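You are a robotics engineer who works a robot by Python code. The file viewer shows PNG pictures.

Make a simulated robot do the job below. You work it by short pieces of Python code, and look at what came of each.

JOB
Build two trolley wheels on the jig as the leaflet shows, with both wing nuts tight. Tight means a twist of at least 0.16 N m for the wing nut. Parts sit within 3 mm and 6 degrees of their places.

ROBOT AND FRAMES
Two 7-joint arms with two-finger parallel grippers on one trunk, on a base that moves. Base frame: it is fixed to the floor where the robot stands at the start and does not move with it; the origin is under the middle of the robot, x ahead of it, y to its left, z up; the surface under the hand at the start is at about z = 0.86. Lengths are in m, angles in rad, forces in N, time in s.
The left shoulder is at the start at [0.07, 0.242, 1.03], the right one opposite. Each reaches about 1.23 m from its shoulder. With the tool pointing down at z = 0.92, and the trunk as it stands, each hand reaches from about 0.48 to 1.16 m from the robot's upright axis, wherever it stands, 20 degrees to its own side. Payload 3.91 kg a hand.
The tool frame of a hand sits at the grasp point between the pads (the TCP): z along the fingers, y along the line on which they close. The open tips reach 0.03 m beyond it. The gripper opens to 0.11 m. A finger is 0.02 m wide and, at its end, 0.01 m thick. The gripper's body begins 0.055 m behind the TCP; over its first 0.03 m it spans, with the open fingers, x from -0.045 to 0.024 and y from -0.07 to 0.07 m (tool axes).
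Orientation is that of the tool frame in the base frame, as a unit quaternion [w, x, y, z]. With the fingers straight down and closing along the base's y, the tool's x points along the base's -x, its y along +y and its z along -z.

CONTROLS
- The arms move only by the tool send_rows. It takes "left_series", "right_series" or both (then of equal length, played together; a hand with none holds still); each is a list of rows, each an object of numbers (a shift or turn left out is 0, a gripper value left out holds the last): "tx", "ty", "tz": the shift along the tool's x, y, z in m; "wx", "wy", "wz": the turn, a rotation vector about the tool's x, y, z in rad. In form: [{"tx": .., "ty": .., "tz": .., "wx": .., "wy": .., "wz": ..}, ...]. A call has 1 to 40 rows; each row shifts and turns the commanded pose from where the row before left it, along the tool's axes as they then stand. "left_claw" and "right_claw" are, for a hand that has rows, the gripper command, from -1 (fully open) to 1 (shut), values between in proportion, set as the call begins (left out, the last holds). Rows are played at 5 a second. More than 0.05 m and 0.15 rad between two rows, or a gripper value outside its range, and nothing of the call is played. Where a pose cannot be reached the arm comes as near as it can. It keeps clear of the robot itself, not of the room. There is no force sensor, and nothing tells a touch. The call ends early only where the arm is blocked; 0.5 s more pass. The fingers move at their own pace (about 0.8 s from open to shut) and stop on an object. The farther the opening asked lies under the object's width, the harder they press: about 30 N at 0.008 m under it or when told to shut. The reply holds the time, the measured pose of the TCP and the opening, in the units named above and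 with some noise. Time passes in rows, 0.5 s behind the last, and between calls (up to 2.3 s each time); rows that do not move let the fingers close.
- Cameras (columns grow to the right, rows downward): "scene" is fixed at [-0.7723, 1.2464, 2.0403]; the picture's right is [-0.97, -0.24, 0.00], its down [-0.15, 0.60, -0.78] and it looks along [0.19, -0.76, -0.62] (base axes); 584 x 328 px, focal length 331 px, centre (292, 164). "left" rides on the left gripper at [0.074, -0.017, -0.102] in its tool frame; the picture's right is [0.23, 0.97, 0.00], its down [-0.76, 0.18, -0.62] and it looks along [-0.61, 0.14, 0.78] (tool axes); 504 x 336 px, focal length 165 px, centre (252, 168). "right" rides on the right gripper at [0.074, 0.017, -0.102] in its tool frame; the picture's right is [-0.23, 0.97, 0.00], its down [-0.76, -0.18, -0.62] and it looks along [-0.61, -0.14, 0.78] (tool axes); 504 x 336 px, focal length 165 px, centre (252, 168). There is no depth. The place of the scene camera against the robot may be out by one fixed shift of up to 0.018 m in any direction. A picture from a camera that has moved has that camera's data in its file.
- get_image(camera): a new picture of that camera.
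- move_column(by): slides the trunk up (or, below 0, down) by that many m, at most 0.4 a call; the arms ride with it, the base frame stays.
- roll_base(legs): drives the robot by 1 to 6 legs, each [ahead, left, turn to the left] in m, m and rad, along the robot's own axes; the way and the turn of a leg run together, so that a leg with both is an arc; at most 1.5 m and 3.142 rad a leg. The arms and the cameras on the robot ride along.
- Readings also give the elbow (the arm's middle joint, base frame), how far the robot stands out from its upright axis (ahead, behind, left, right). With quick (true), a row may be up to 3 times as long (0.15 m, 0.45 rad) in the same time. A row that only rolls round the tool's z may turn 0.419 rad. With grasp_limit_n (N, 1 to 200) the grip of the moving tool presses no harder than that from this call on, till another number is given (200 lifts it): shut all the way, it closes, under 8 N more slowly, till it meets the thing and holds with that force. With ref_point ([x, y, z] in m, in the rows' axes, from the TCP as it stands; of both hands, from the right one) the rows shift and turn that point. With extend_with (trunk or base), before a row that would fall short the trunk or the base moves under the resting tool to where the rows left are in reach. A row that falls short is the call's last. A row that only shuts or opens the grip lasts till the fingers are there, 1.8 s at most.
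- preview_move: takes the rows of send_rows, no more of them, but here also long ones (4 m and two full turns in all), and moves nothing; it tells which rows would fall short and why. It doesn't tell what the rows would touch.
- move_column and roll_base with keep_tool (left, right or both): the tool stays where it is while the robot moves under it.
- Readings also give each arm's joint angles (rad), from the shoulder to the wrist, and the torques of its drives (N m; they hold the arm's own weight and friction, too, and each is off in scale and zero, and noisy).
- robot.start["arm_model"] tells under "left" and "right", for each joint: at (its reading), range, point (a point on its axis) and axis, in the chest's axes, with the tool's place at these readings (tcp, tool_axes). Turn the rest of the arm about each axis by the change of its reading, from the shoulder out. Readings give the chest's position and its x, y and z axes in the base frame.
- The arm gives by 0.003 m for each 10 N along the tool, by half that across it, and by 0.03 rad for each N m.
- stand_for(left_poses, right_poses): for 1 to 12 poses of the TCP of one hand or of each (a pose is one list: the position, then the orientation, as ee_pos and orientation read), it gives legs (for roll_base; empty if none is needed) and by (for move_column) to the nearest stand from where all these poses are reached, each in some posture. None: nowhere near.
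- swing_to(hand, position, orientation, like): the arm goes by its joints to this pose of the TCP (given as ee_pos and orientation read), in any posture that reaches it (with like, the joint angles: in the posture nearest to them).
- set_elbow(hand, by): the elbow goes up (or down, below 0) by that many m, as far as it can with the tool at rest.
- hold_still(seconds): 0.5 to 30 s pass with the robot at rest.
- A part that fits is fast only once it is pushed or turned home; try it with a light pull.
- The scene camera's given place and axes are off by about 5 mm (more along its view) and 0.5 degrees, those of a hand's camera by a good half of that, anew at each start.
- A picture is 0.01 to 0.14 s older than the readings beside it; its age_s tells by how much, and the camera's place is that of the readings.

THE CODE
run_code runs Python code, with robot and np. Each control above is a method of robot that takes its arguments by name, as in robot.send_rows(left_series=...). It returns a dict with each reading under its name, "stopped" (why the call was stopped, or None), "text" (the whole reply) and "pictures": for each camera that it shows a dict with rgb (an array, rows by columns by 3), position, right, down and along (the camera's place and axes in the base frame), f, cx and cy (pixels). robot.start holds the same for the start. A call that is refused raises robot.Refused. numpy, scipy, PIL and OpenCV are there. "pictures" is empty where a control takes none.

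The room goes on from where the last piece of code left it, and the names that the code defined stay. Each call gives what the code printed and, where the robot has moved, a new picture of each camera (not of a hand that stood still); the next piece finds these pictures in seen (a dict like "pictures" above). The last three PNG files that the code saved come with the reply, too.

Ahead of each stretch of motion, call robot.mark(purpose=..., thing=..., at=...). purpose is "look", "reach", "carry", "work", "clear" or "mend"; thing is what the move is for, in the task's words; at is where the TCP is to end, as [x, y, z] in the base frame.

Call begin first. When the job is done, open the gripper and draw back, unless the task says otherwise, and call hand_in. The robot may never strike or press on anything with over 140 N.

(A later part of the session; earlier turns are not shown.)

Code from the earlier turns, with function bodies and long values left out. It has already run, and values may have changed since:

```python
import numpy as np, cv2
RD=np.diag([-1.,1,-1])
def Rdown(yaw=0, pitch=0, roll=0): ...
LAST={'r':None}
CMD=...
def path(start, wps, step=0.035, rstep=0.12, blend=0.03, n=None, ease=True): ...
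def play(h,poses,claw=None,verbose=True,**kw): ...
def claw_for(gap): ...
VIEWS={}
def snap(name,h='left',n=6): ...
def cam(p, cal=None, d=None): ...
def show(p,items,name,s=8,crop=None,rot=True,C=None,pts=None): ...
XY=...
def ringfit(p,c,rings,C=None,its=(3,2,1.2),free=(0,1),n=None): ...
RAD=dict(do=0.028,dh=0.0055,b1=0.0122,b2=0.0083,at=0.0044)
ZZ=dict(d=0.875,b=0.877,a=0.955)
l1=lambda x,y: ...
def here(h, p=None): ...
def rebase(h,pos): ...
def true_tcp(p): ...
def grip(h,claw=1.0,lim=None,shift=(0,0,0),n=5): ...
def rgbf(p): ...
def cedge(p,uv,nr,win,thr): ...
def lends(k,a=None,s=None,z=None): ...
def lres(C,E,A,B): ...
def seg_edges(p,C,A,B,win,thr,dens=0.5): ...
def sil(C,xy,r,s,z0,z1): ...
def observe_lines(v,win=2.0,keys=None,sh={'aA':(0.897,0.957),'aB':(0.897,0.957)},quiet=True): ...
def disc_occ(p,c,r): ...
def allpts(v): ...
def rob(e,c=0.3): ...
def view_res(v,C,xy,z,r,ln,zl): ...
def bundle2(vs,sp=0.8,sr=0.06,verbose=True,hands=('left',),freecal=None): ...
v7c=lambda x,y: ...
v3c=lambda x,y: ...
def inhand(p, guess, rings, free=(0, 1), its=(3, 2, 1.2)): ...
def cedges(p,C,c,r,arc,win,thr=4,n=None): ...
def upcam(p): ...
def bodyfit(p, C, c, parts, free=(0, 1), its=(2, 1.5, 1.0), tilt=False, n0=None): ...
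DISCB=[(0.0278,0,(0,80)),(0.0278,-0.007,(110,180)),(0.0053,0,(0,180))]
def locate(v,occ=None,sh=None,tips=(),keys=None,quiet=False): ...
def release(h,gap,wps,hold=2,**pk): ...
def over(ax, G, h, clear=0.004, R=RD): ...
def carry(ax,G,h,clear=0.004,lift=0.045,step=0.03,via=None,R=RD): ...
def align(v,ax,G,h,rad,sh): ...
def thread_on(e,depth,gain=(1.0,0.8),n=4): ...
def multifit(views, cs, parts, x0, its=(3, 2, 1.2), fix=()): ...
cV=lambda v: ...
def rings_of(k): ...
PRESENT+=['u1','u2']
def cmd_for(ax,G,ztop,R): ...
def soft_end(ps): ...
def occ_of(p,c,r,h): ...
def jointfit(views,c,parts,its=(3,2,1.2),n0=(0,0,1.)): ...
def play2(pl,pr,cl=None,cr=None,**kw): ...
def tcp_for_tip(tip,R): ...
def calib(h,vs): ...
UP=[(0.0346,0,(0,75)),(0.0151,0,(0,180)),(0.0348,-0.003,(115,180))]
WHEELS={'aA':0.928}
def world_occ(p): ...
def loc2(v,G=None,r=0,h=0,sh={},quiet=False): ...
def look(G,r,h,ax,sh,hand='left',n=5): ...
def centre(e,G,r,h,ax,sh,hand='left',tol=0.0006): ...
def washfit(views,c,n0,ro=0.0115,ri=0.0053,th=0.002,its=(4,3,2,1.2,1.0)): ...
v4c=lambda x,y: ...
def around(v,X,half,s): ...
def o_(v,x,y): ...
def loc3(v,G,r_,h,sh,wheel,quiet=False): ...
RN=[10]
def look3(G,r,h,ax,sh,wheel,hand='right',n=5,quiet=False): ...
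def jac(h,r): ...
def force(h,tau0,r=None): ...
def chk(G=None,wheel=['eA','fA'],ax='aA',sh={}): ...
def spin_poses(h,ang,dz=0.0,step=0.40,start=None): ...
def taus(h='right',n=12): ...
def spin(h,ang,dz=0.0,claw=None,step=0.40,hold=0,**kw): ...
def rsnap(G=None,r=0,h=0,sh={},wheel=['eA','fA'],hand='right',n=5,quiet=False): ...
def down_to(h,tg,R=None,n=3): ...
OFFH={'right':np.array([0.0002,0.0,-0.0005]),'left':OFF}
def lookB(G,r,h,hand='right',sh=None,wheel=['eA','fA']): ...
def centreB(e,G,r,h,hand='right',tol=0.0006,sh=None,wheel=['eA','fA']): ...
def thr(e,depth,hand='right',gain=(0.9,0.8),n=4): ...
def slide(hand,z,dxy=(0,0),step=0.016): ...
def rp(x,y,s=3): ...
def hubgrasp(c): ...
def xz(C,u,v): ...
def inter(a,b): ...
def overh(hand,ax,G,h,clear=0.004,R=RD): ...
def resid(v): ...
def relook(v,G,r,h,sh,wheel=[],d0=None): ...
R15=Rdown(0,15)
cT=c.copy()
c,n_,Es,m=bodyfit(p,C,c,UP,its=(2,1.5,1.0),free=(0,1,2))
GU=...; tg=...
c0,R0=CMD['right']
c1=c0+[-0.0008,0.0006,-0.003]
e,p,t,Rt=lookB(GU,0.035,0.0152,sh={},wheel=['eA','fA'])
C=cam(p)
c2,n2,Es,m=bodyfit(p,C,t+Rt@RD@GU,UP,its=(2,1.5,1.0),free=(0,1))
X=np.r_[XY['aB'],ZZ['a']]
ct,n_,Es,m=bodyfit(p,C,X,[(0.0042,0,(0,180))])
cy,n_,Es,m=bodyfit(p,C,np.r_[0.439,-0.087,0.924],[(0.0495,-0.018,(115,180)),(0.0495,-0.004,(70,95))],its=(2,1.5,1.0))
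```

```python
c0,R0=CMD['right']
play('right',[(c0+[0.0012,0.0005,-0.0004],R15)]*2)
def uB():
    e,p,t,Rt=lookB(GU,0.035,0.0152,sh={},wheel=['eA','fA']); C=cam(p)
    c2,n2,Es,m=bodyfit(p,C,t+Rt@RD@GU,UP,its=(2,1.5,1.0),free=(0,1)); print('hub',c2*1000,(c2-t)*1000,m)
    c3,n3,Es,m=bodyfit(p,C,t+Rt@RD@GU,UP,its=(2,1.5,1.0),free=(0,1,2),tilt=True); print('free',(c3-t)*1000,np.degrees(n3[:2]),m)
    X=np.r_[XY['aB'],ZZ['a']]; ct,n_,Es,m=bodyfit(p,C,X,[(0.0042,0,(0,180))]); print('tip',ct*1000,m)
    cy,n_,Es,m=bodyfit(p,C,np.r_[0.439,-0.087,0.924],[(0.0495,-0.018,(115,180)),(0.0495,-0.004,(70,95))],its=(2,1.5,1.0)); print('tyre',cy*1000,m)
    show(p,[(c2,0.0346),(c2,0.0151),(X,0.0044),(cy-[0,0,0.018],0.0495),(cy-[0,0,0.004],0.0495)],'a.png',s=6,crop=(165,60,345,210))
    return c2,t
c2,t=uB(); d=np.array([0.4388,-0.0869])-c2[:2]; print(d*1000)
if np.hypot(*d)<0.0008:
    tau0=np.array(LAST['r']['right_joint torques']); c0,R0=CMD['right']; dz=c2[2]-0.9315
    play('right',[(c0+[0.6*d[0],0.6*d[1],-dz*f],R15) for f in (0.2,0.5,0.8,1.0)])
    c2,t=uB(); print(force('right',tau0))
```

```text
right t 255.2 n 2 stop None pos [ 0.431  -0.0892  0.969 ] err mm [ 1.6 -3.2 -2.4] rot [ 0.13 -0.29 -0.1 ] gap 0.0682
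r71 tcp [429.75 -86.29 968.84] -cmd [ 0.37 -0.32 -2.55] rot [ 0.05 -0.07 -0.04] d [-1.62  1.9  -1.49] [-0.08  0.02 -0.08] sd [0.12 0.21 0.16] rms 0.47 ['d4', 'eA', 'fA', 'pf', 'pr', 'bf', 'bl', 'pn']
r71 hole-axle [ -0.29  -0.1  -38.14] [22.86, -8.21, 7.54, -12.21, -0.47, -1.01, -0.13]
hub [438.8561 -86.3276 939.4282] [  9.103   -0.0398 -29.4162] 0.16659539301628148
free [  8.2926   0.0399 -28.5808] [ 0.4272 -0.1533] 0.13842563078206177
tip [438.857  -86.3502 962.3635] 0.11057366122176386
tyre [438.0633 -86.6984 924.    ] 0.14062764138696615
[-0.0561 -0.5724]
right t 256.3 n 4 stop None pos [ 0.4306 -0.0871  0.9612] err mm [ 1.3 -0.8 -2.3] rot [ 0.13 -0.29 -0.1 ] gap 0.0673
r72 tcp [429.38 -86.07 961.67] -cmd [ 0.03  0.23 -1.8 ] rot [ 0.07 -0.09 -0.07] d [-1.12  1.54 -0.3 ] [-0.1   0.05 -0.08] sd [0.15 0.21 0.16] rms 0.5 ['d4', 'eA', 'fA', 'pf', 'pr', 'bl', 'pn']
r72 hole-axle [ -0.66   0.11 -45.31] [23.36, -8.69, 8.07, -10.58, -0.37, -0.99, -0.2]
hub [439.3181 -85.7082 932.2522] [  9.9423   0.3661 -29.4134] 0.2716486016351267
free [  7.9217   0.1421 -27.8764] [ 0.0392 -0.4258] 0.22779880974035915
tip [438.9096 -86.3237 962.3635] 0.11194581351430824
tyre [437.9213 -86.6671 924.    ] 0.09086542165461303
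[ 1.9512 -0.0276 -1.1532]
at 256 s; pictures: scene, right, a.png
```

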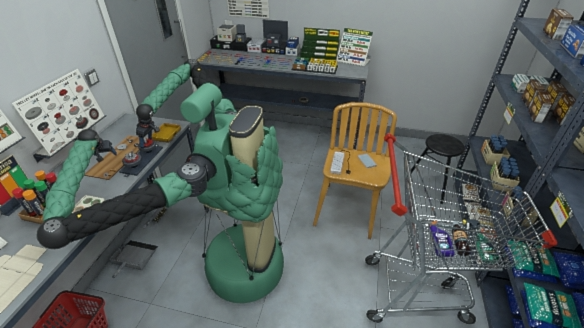

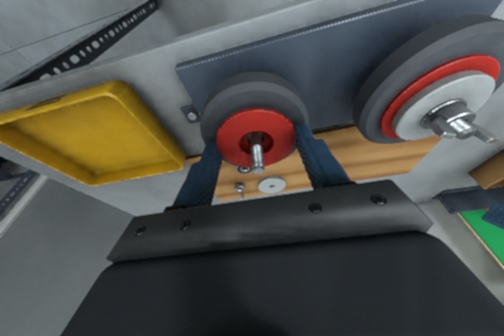

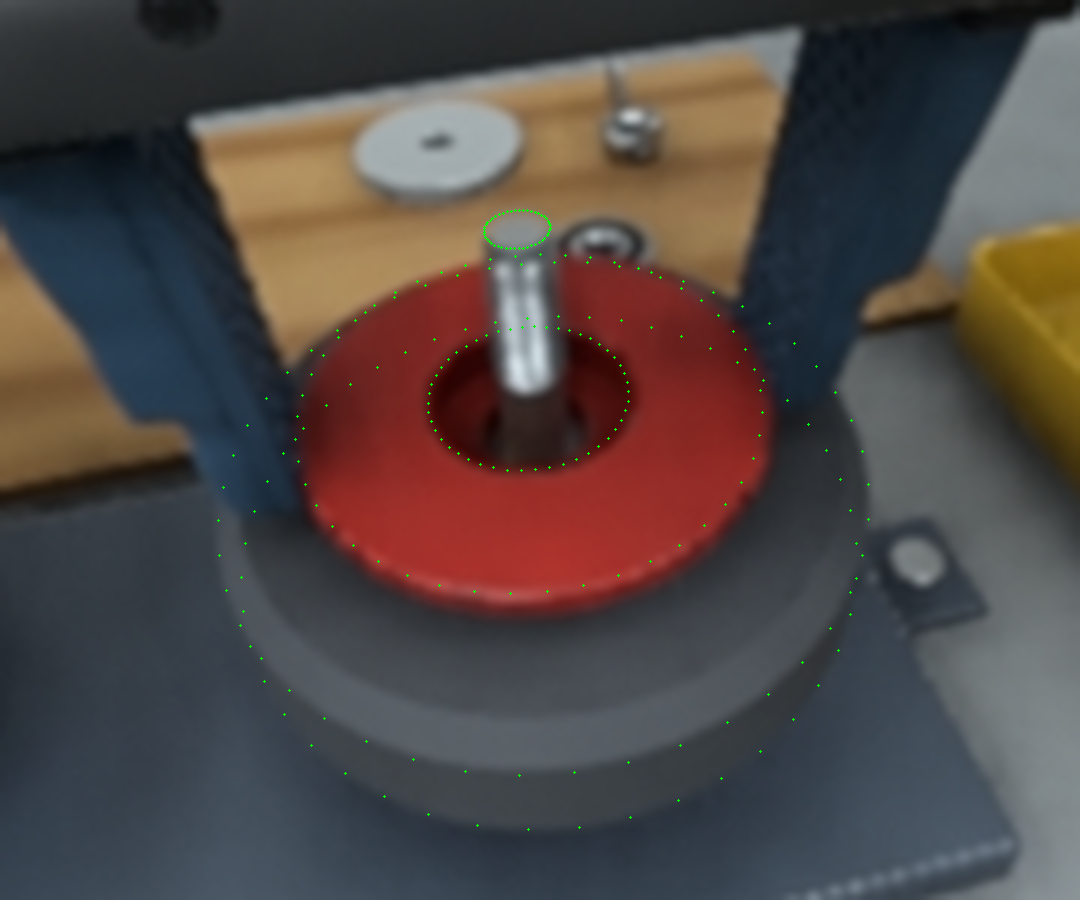

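```python
robot.mark(purpose='clear',thing='upper hub half',at=[0.495,-0.10,0.985])
c0,R0=CMD['right']; c1=c0-[0,0,0.0008]
ps=[(c1,R15)]*3+path((c1,R15),[(c1+[0.002,0,0.02],R15),(np.array([0.487,-0.096,0.985]),Rdown(0,6))],step=0.027,blend=0.015)
play('right',ps,claw_for(0.080))
WHEELS['aB']=0.928
p,t,Rt=rsnap(sh={},wheel=[]); C=cam(p)
c,n_,Es,m=bodyfit(p,C,np.r_[XY['aB'],0.928],[(0.0349,0,(0,180)),(0.0151,0,(0,180))],its=(3,2,1.5,1.0),free=(0,1,2),tilt=True); print(c*1000,np.degrees(n_[:2]),m)
X=np.r_[XY['aB'],ZZ['a']]; ct,n_,Es,m=bodyfit(p,C,X,[(0.0042,0,(0,180))]); print('tip',ct*1000,m)
show(p,[(c,0.0349),(c,0.0151),(np.r_[XY['aB'],0.921],0.0078),(X,0.0044)],'a.png',s=7,crop=(190,0,340,140))
```

```text
right t 258.6 n 7 stop None pos [ 0.4884 -0.0991  0.9821] err mm [ 1.4 -3.1 -2.9] rot [ 0.11 -0.3   0.12] gap 0.08
r73 tcp [486.25 -97.14 982.45] -cmd [-0.75 -1.14 -2.55] rot [-0.02 -0.14  0.09] d [-1.67 -0.84 -1.05] [ 0.   -0.01  0.02] sd [0.25 0.33 0.28] rms 0.33 ['d4', 'b3', 'pf', 'bf', 'bl', 'br']
[440.2572 -86.6306 929.0976] [-0.2129 -0.1998] 0.09804039778669796
tip [439.1872 -86.6943 962.3635] 0.2726019979814677
at 259 s; pictures: scene, right, a.png
```

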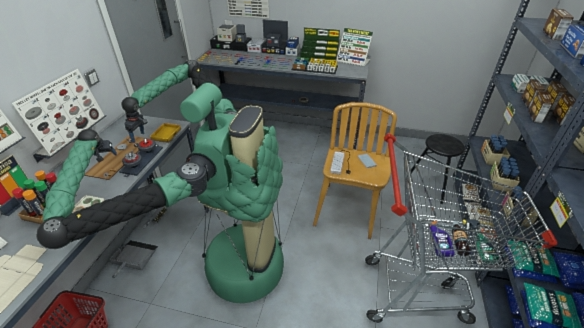

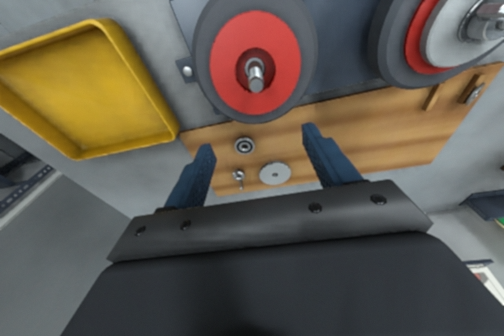

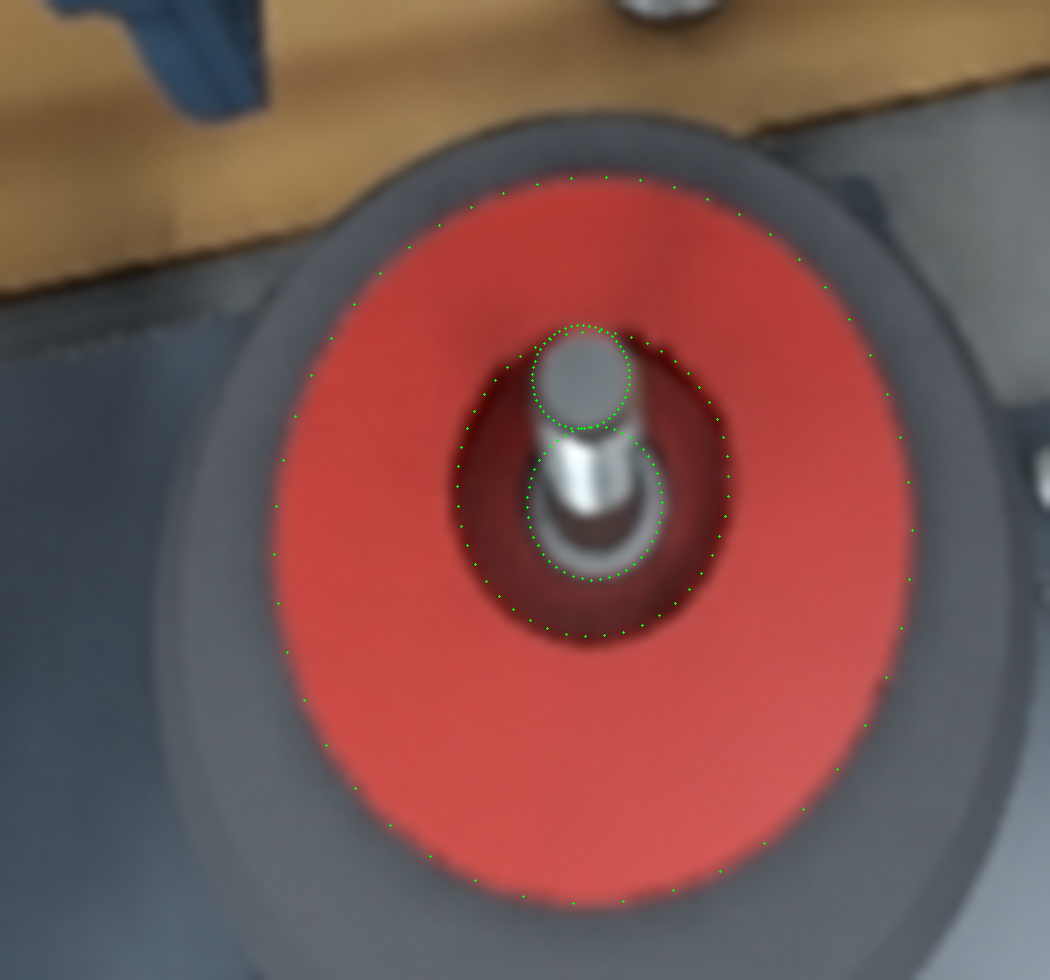

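```python
robot.mark(purpose='reach',thing='bearing',at=[0.5484,-0.1243,0.9037])
tg=np.r_[XY['b3'],0.925]
play('right',soft_end(path(CMD['right'],[(tg+[-0.012,0.006,0.03],RD),(tg,RD)],step=0.026,blend=0.02)),claw_for(0.044))
p,t,Rt=rsnap(wheel=[])
c,Es,m=ringfit(p,np.r_[XY['b3'],ZZ['b']],rings_of('b3')); print(c*1000,m,'rel',(c-t)*1000)
rel=c-t
if np.hypot(*rel[:2])<0.004:
    down_to('right',CMD['right'][0]+[0.7*rel[0],0.7*rel[1],0.9037-t[2]])
    p,t,Rt=rsnap(wheel=[]); c,Es,m=ringfit(p,np.r_[XY['b3'],ZZ['b']],rings_of('b3')); print(c*1000,m,'rel',(c-t)*1000)
    show(p,[(c,0.015),(c,RAD['b1'])],'b.png',s=7,crop=(190,85,330,195))
```

```text
right t 260.2 n 6 stop None pos [ 0.5513 -0.1276  0.9224] err mm [ 2.9 -3.3 -2.6] rot [ 0.11 -0.46  0.23] gap 0.0441
r74 tcp [ 551.06 -126.43  922.96] -cmd [ 2.66 -2.13 -2.04] rot [ 0.15 -0.23  0.09] d [ 0.33 -0.43 -1.49] [-0.03  0.03 -0.08] sd [0.19 0.18 0.24] rms 0.57 ['d4', 'b3', 'pf', 'pr', 'bf', 'br']
[ 549.5588 -124.4401  874.576 ] 0.23830076580073084 rel [ -1.5044   1.9886 -48.3823]
right t 261.1 n 3 stop None pos [ 0.5492 -0.1245  0.9032] err mm [ 1.8 -1.6 -2.5] rot [ 0.11 -0.46  0.23] gap 0.0441
r75 tcp [ 550.38 -125.42  902.96] -cmd [ 3.02 -2.51 -2.78] rot [ 0.4  -0.32  0.15] d [ 0.37 -2.6  -2.16] [ 0.34 -0.    0.01] sd [0.14 0.19 0.22] rms 0.67 ['b3', 'pf', 'pr', 'bf', 'br']
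[ 549.3396 -126.0562  874.576 ] 0.2641411899475426 rel [ -1.0361  -0.6336 -28.3829]
at 261 s; pictures: scene, right, b.png
```

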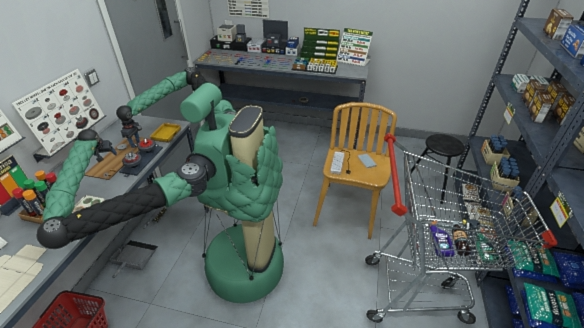

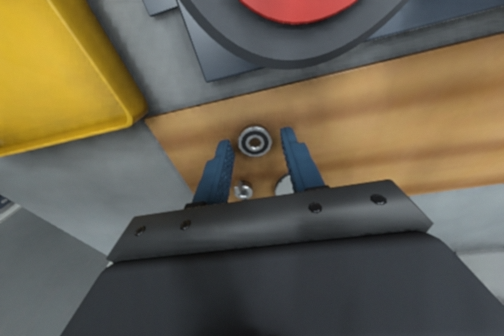

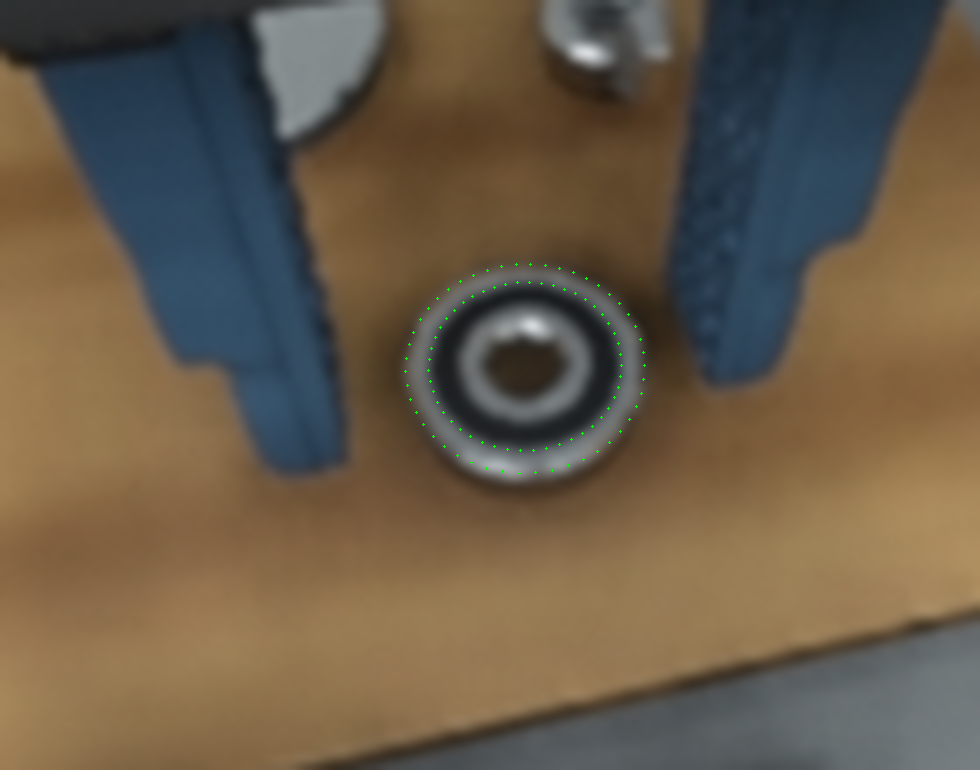

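```python
grip('right',1.0,20,n=3)
PRESENT.remove('b3')
p,t,Rt=rsnap(np.array([0,0,-0.028]),0.015,0.0092,wheel=[])
for v in('r39','r40','r41','r%d'%(RN[0]-1)):
    g,Es,m,U=inhand(VIEWS[v],np.array([-0.0007,-0.0002,-0.028]),rings_of('b3'),free=(0,1,2)); print(v,g*1000,m)
GB2,Es,m,U=inhand(p,np.array([-0.001,-0.0002,-0.0284]),rings_of('b3')); print(GB2*1000,m, LAST['r']['right_joint torques'])
if abs(LAST['r']['right_finger_gap']-0.029)<0.002 and np.hypot(*GB2[:2])<0.003:
    robot.mark(purpose='carry',thing='bearing',at=[0.4394,-0.0864,0.962])
    OFFH['right']=np.array([0.001,0.0005,-0.0015])
    c0,R0=CMD['right']; tg=overh('right','aB',GB2,0.0092); d=c0-tg; d[2]=0; d/=np.linalg.norm(d)
    play('right',soft_end(path(CMD['right'],[(c0+[0,0,0.06],RD),(tg+d*0.06+[0,0,0.01],RD),(tg+d*0.02+[0,0,0.009],RD),(tg,RD)],step=0.03,blend=0.025)))
    e,p,t,Rt=lookB(GB2,0.015,0.0092,sh={'aB':(0.925,0.937)})
    G2,Es,m,U=inhand(p,GB2,rings_of('b4')); print(G2*1000,m); C=cam(p)
    c,n_,Es,m=bodyfit(p,C,np.r_[XY['aB'],0.928],[(0.0349,0,(50,180)),(0.0151,0,(90,180))],its=(2,1.5,1.0)); print('hub',c*1000,m)
    show(p,[(t+Rt@RD@GB2,0.015),(np.r_[XY['aB'],ZZ['a']],0.0044),(c,0.0349),(c,0.0151),(np.r_[XY['aB'],0.921],0.0078)],'b.png',s=7,crop=(190,60,330,180))
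```

```text
right t 262.7 n 3 stop None pos [ 0.55   -0.1232  0.9037] err mm [ 2.6 -0.3 -2. ] rot [-0.11 -0.11  0.11] gap 0.0285
r76 tcp [ 550.91 -125.13  902.35] -cmd [ 3.56 -2.22 -3.39] rot [ 0.24 -0.12  0.16] d [ 1.66 -1.34 -3.45] [ 0.36 -0.01  0.02] sd [0.16 0.24 0.31] rms 0.57 ['pf', 'pr', 'bf', 'br']
r39 [  0.2455  -0.3164 -28.7705] 0.1502287147186716
r40 [  0.1639  -0.3015 -28.555 ] 0.16195057747153874
r41 [  0.1375  -0.304  -28.4934] 0.16371443587802342
r76 [ -0.167   -0.241  -30.1984] 0.14119013847862483
[ -1.1184  -0.0477 -28.4   ] 0.20554550594228957 [27.19, -6.86, 9.92, -7.54, -0.05, -1.04, -0.11]
right t 265.0 n 9 stop None pos [ 0.4407 -0.0883  1.0026] err mm [ 1.2 -1.4 -2.9] rot [-0.11 -0.11  0.11] gap 0.0285
r77 tcp [ 440.9   -85.79 1002.92] -cmd [ 1.38  1.06 -2.54] rot [-0.19 -0.11  0.13] d [-1.52  0.58 -1.17] [-0.02 -0.06 -0.07] sd [0.28 0.21 0.24] rms 0.36 ['eA', 'fA', 'pf', 'bl', 'br', 'pn']
r77 hole-axle [0.43 0.47 2.96] [25.23, -8.14, 9.87, -13.1, 0.06, -1.02, -0.35]
[ -1.1323  -0.0519 -28.4   ] 0.2075256798998332
hub [440.5731 -85.7758 928.    ] 0.18071138818593716
at 265 s; pictures: scene, right, b.png
```

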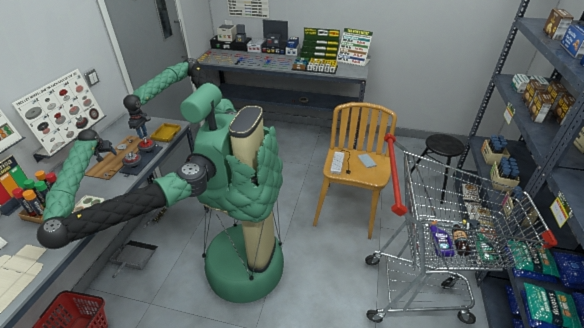

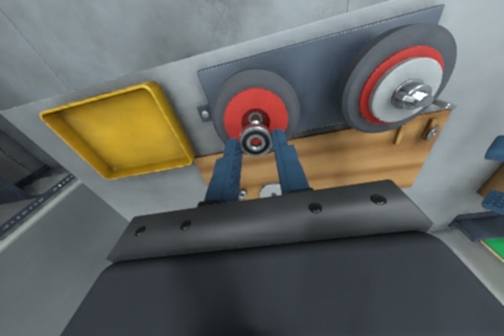

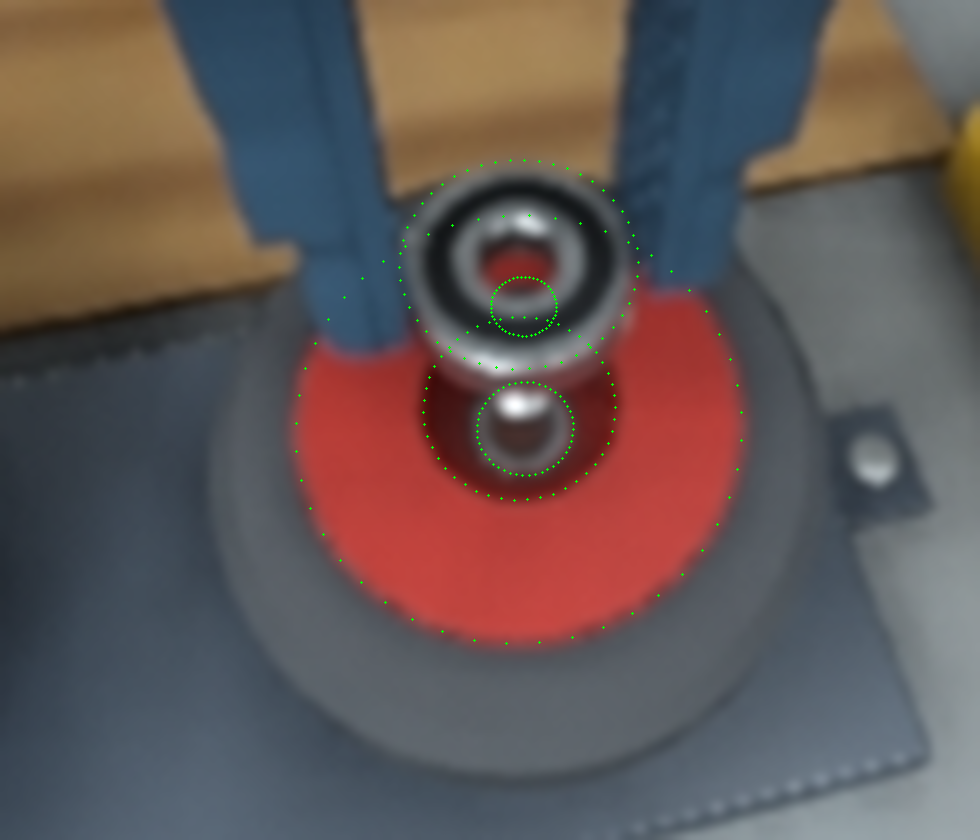

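```python
GB2=np.array([-0.0008,-0.0001,-0.029])
thr(np.array([0.0005,0.0001,0.0024]),0.007)
def bB():
    e,p,t,Rt=lookB(GB2,0.015,0.0092,sh={})
    G2,Es,m,U=inhand(p,GB2,rings_of('b4')); print('inhand',G2*1000,m,'top',(t+Rt@RD@GB2)*1000); C=cam(p)
    c,n_,Es,m=bodyfit(p,C,np.r_[XY['aB'],0.928],[(0.0349,0,(60,180))],its=(2,1.5,1.0)); print('hub',c*1000,m)
    show(p,[(t+Rt@RD@GB2,0.015),(np.r_[XY['aB'],ZZ['a']],0.0044),(c,0.0349),(c,0.0151)],'b.png',s=7,crop=(190,70,330,190))
    return e,t,Rt,c
e,t,Rt,c=bB()
```

```text
right t 266.2 n 4 stop None pos [ 0.4398 -0.0878  0.9923] err mm [ 0.7 -0.9 -3.8] rot [-0.11 -0.11  0.11] gap 0.0285
r78 tcp [439.9  -85.81 993.53] -cmd [ 0.83  1.13 -2.53] rot [-0.19 -0.13  0.15] d [-1.77  1.84 -0.09] [-0.13  0.03  0.01] sd [0.21 0.22 0.17] rms 0.4 ['eA', 'fA', 'pf', 'pr', 'bl', 'br', 'pn']
r78 hole-axle [-0.23  0.4  -7.04] [25.42, -8.6, 9.97, -11.32, 0.05, -0.93, -0.14]
inhand [ -0.778   -0.0988 -29.    ] 0.20057546805901894 top [439.1658 -86.0031 964.5282]
hub [440.5732 -86.1235 928.    ] 0.19271264973436392
at 266 s; pictures: scene, right, b.png
```

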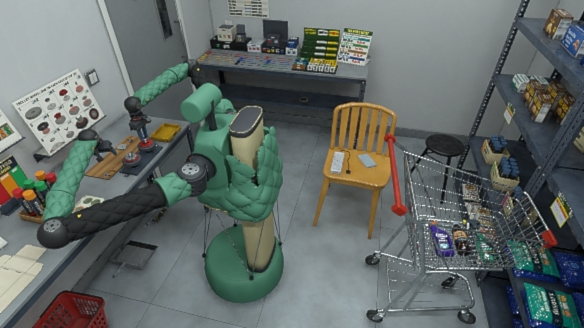

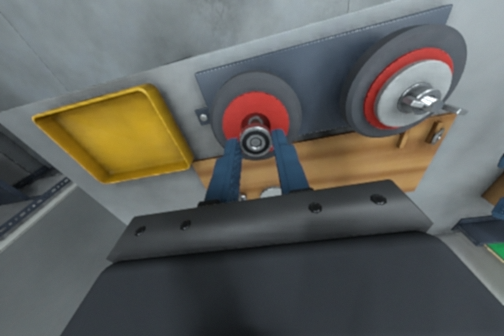

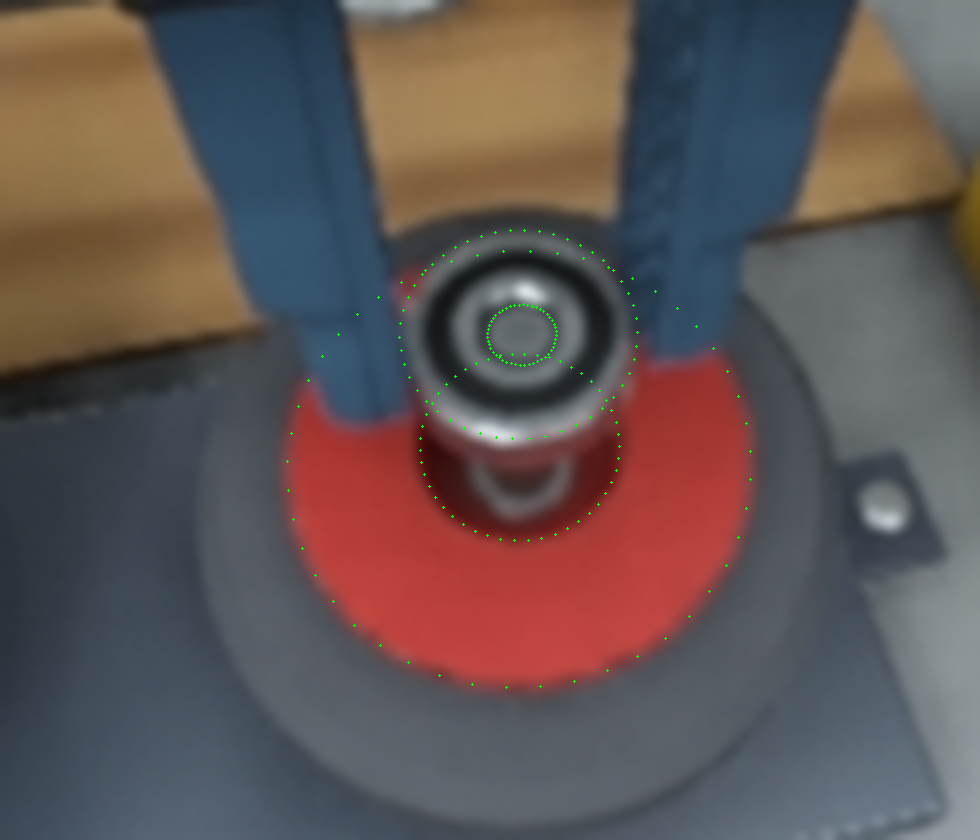

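```python
tau0=np.array(LAST['r']['right_joint torques'])
slide('right',0.9647,(0.0006,-0.0002),step=0.011)
e,t,Rt,c=bB(); print(force('right',tau0))
```

```text
right t 267.6 n 5 stop None pos [ 0.4412 -0.0884  0.9627] err mm [ 1.5 -1.3 -2. ] rot [0.   0.   0.11] gap 0.0285
r79 tcp [440.53 -86.48 963.27] -cmd [ 0.86  0.65 -1.43] rot [-0.06  0.03  0.15] d [-0.67  1.23 -0.6 ] [-0.15 -0.01  0.01] sd [0.17 0.18 0.14] rms 0.43 ['eA', 'fA', 'pf', 'pr', 'bl', 'br', 'pn']
r79 hole-axle [  0.31  -0.22 -37.29] [25.06, -6.14, 8.35, -10.96, -0.69, -0.56, -0.21]
inhand [ -0.6203  -0.1074 -29.    ] 0.1709087101481185 top [439.7146 -86.6161 934.2754]
hub [440.265  -86.4051 928.    ] 0.2720794624213969
[-2.4876  2.7925  2.4945]
at 268 s; pictures: scene, right, b.png
```

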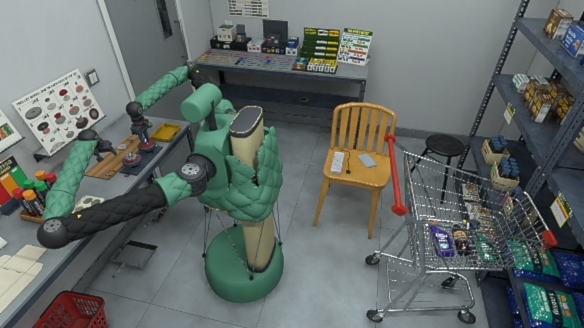

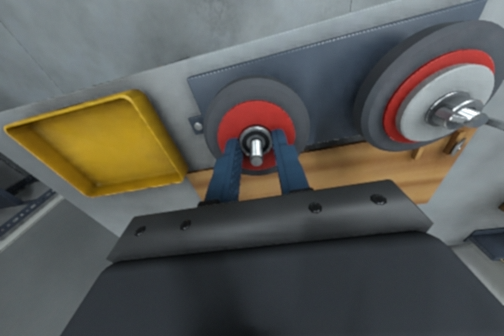

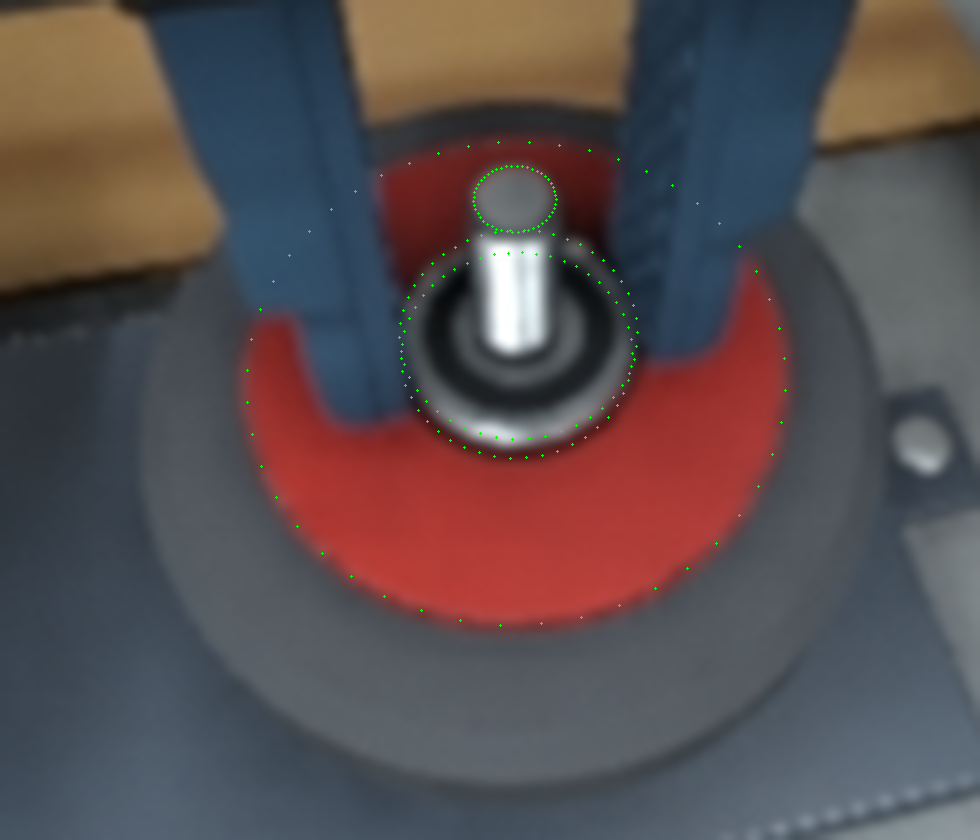

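```python
robot.mark(purpose='clear',thing='bearing',at=[0.497,-0.087,0.985])
c0,R0=CMD['right']
release('right',0.068,[(c0+[0,0,0.018],RD),(np.array([0.497,-0.087,0.985]),RD)],step=0.025,blend=0.015)
p,t,Rt=rsnap(sh={},wheel=[]); C=cam(p)
c,Es,m=ringfit(p,np.r_[XY['aB'],0.930],rings_of('b4'),free=(0,1,2)); print('bearing',c*1000,m)
ch,n_,Es,m=bodyfit(p,C,np.r_[XY['aB'],0.928],[(0.0349,0,(0,180))],its=(3,2,1.5,1.0),free=(0,1,2)); print('hub',ch*1000,m)
show(p,[(c,0.015),(ch,0.0349)],'a.png',s=7,crop=(170,0,320,130))
robot.mark(purpose='reach',thing='grey disc',at=[0.6221,-0.0879,0.901])
tg=np.r_[XY['d4'],0.929]+[-0.001,0,0]
play('right',soft_end(path(CMD['right'],[(tg+[-0.02,0,0.022],RD),(tg,RD)],step=0.03,blend=0.02)))
p,t,Rt=rsnap(wheel=[]); C=cam(p)
c,n_,Es,m=bodyfit(p,C,np.r_[XY['d4'],ZZ['d']],DISCB); print(c*1000,m,'rel',(c-t)*1000)
cb,Es,m=ringfit(p,np.r_[XY['aB'],0.930],rings_of('b4'),free=(1,2)); print('bearing from the side',cb,m)
show(p,[(c,0.0278),(c,0.0053)],'b.png',s=4,crop=(110,0,400,220))
```

```text
right t 269.8 n 7 stop None pos [ 0.4974 -0.0894  0.9808] err mm [ 0.4 -2.4 -4.2] rot [-0.11  0.11  0.11] gap 0.0677
r80 tcp [496.06 -87.93 982.4 ] -cmd [-0.94 -0.93 -2.6 ] rot [0.03 0.33 0.1 ] d [-0.98  0.7  -0.97] [0.08 0.   0.02] sd [0.29 0.45 0.26] rms 0.41 ['d4', 'pf', 'bl', 'br']
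bearing [439.8229 -86.7819 929.5664] 0.20492199716753842
hub [440.2172 -86.941  928.7384] 0.10799147321620371
right t 271.7 n 7 stop None pos [ 0.6238 -0.0891  0.9269] err mm [ 2.7 -1.2 -2.1] rot [-0.11  0.    0.23] gap 0.0677
r81 tcp [622.58 -87.94 927.48] -cmd [ 1.44 -0.08 -1.52] rot [0.02 0.08 0.19] d [-1.63 -0.32  0.29] [-0.01  0.03  0.01] sd [0.32 0.23 0.25] rms 0.2 ['d4', 'bf', 'br']
[622.1205 -87.8684 872.9124] 0.14161856984430202 rel [ -0.4567   0.0684 -54.567 ]
bearing from the side None None
at 272 s; pictures: scene, right, a.png, b.png
```

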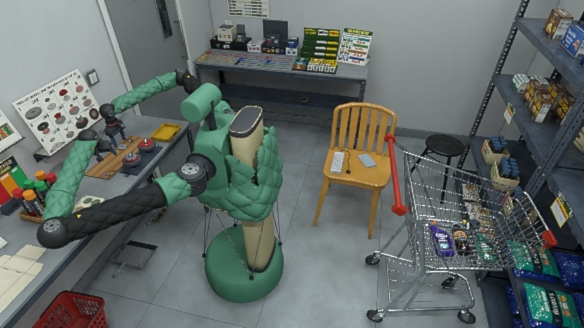

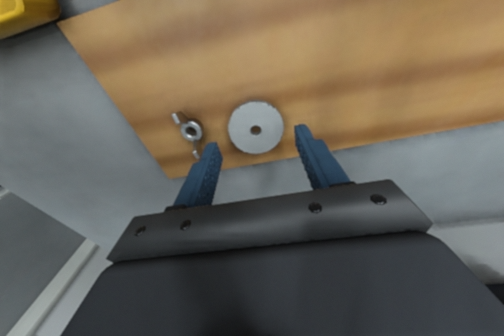

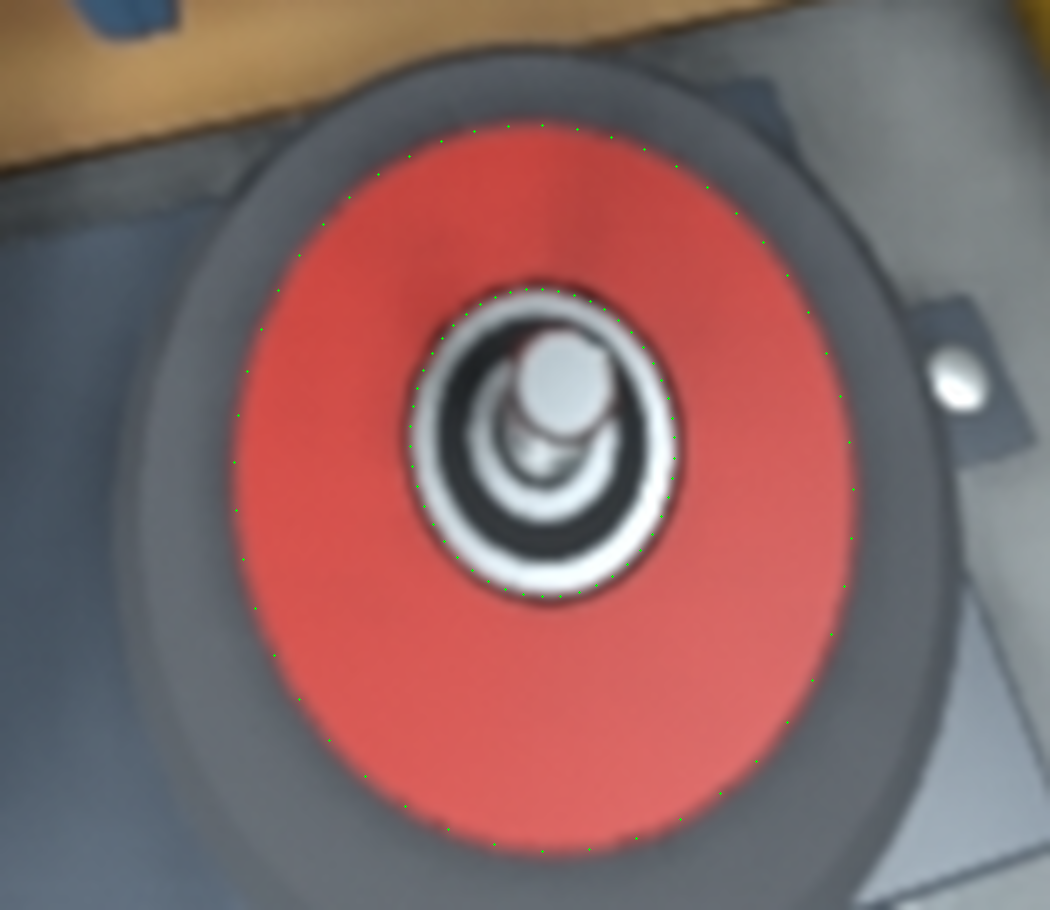

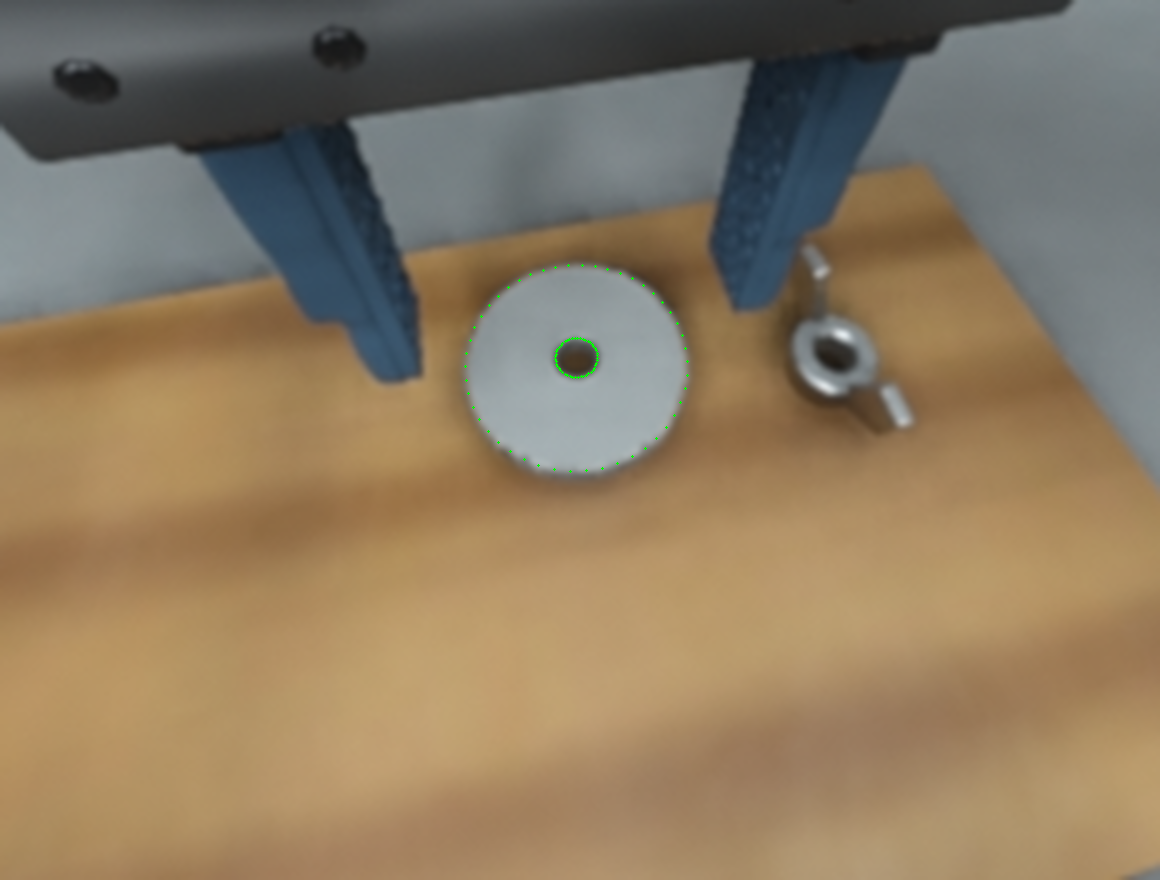

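```python
down_to('right',CMD['right'][0]+[-0.0005,0.0001,-0.0260])
p,t,Rt=rsnap(wheel=[]); c,n_,Es,m=bodyfit(p,cam(p),np.r_[XY['d4'],ZZ['d']],DISCB); print('rel',(c-t)*1000,m); zG=(RD@Rt.T@(c-t))[2]
grip('right',1.0,20,n=3)
PRESENT.remove('d4')
p=snap('r%d'%RN[0],'right',5); RN[0]+=1
GD2,n_,Es,m=bodyfit(p,upcam(p),np.array([0,0,zG]),DISCB); print(GD2*1000,m, LAST['r']['right_joint torques'])
for v in ('r30','r31','r%d'%(RN[0]-1)):
    g,n_,Es,m=bodyfit(VIEWS[v],upcam(VIEWS[v]),np.array([0,0,-0.028]),DISCB,free=(0,1,2)); print(v,g*1000,m)
if abs(LAST['r']['right_finger_gap']-0.055)<0.002 and np.hypot(*GD2[:2])<0.003:
    robot.mark(purpose='carry',thing='grey disc',at=[0.4394,-0.0864,0.966])
    OFFH['right']=np.array([0.0011,0.0006,-0.002])
    c0,R0=CMD['right']; tg=overh('right','aB',GD2,0.0075); d=c0-tg; d[2]=0; d/=np.linalg.norm(d)
    play('right',soft_end(path(CMD['right'],[(c0+[-0.004,0,0.05],RD),(tg+d*0.08+[0,0,0.008],RD),(tg+d*0.02+[0,0,0.009],RD),(tg,RD)],step=0.03,blend=0.025)))
    e,p,t,Rt=lookB(GD2,0.028,0.0075,sh={}); C=cam(p)
    G2,n_,Es,m=bodyfit(p,upcam(p),GD2,DISCB); print(G2*1000,m)
    c,n_,Es,m=bodyfit(p,C,np.r_[XY['aB'],0.928],[(0.0349,0,(110,180))],its=(2,1.5,1.0)); print('hub',c*1000,m)
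    show(p,[(t+Rt@RD@GD2,0.0278),(t+Rt@RD@GD2,0.0053),(np.r_[XY['aB'],ZZ['a']],0.0044),(c,0.0349)],'a.png',s=6,crop=(180,50,340,190))
```

```text
right t 272.8 n 3 stop None pos [ 0.6231 -0.088   0.9012] err mm [ 2.5 -0.2 -1.8] rot [-0.11  0.    0.23] gap 0.0677
r82 tcp [622.51 -86.98 902.15] -cmd [ 1.87  0.78 -0.85] rot [-0.05  0.1   0.15] d [-0.56 -0.39  0.06] [ 0.01  0.02 -0.03] sd [0.28 0.2  0.2 ] rms 0.17 ['d4', 'bf', 'br']
rel [ -0.36    -0.8801 -29.2337] 0.11290782730522361
right t 273.9 n 3 stop None pos [ 0.6227 -0.0881  0.9012] err mm [ 2.1 -0.3 -1.8] rot [ 0.   -0.23  0.11] gap 0.0546
[ -0.672   -0.3709 -29.2351] 0.11598337886735824 [31.56, -4.31, 10.67, -7.81, -0.05, -0.76, -0.35]
r30 [  0.2074  -0.3466 -28.2016] 0.1071504593869261
r31 [  0.1101  -0.1711 -28.2183] 0.15632260616929494
r83 [ -0.2839  -0.4451 -29.8252] 0.10162527746313679
right t 276.4 n 11 stop None pos [ 0.4395 -0.0898  1.0022] err mm [ 0.5 -3.2 -2.9] rot [-0.11 -0.11  0.11] gap 0.0546
r84 tcp [ 441.16  -86.59 1003.83] -cmd [ 2.19  0.04 -1.27] rot [-0.17 -0.07  0.14] d [0.5  2.62 0.39] [ 0.01 -0.04  0.04] sd [0.28 0.21 0.28] rms 0.41 ['eA', 'fA', 'pf', 'pr', 'bl', 'pn']
r84 hole-axle [ 1.13 -0.65  4.73] [25.09, -8.25, 9.34, -12.29, -0.02, -0.94, -0.23]
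[ -0.8185  -0.098  -29.2351] 0.13904214100883042
hub [440.0176 -85.9466 928.    ] 0.1396228093196808
at 276 s; pictures: scene, right, a.png
```

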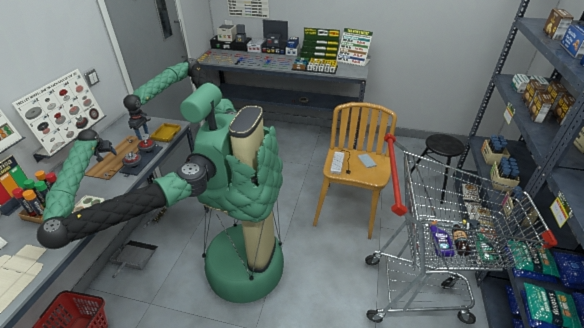

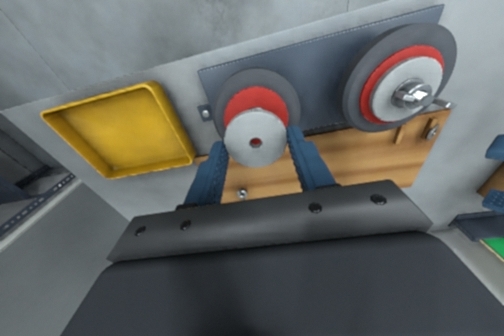

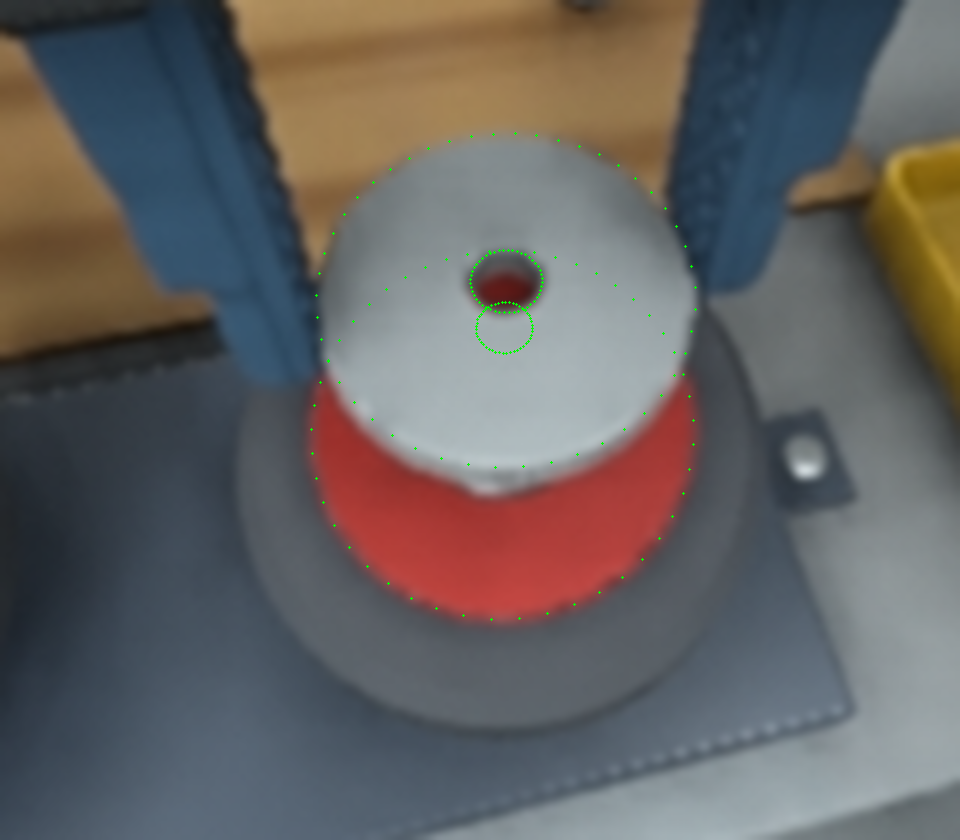

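```python
GD2=np.array([-0.0007,-0.0002,-0.0294]); HUBB=np.array([0.44027,-0.0863])
def dB(G,r,h,arc=(110,180),hand='right',name='a.png'):
    e,p,t,Rt=lookB(G,r,h,hand,sh={}); C=cam(p)
    c,n_,Es,m=bodyfit(p,C,np.r_[XY['aB'],0.928],[(0.0349,0,arc)],its=(2,1.5,1.0)); off=c[:2]-HUBB
    e2=e.copy(); e2[:2]-=0.7*off; print('hub off',(off*1000).round(2),m,'e',(e2*1000).round(2))
    show(p,[(t+Rt@RD@G,r),(t+Rt@RD@G,0.0053),(np.r_[XY['aB'],ZZ['a']],0.0044),(c,0.0349)],name,s=6,crop=(180,50,340,190))
    return e2,p,t,Rt
c0,R0=CMD['right']; play('right',[(c0+[-0.0010,0.0006,-0.001],RD)]*2)
e,p,t,Rt=dB(GD2,0.028,0.0075)
if np.hypot(*e[:2])<0.0008:
    thr(e,0.006,gain=(0.7,0.6))
    e,p,t,Rt=dB(GD2,0.028,0.0075)
    G2,n_,Es,m=bodyfit(p,upcam(p),GD2,DISCB[:2]); print(G2*1000,m)
```

```text
right t 276.9 n 2 stop None pos [ 0.4388 -0.0874  1.0007] err mm [ 0.8 -1.4 -3.4] rot [-0.11 -0.11  0.11] gap 0.0546
r85 tcp [ 439.53  -86.55 1002.14] -cmd [ 1.56 -0.52 -1.96] rot [-0.14  0.01  0.2 ] d [ 0.19 -0.27  0.21] [ 0.   -0.06  0.01] sd [0.28 0.21 0.27] rms 0.4 ['eA', 'fA', 'pf', 'pr', 'bl', 'pn']
r85 hole-axle [-0.58 -0.42  2.88] [24.2, -6.98, 9.63, -11.21, -0.17, -1.04, -0.27]
hub off [-0.1   0.24] 0.11502851924283011 e [-0.5  -0.59  2.88]
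right t 278.0 n 4 stop None pos [ 0.44   -0.0879  0.9917] err mm [ 1.7 -2.2 -3.5] rot [-0.11 -0.11  0.11] gap 0.0546
r86 tcp [440.24 -85.85 994.4 ] -cmd [ 1.92 -0.18 -0.81] rot [-0.22 -0.05  0.2 ] d [-1.1   1.58  0.28] [0.02 0.02 0.  ] sd [0.24 0.2  0.25] rms 0.4 ['eA', 'fA', 'pf', 'pr', 'bl', 'pn']
r86 hole-axle [ 0.17  0.23 -4.86] [25.96, -7.27, 9.39, -11.0, -0.21, -1.1, -0.22]
hub off [-0.25  0.25] 0.1253750957435822 e [ 0.34  0.06 -4.86]
[ -0.776   -0.0813 -29.4   ] 0.1114449540162108
at 278 s; pictures: scene, right, a.png
```

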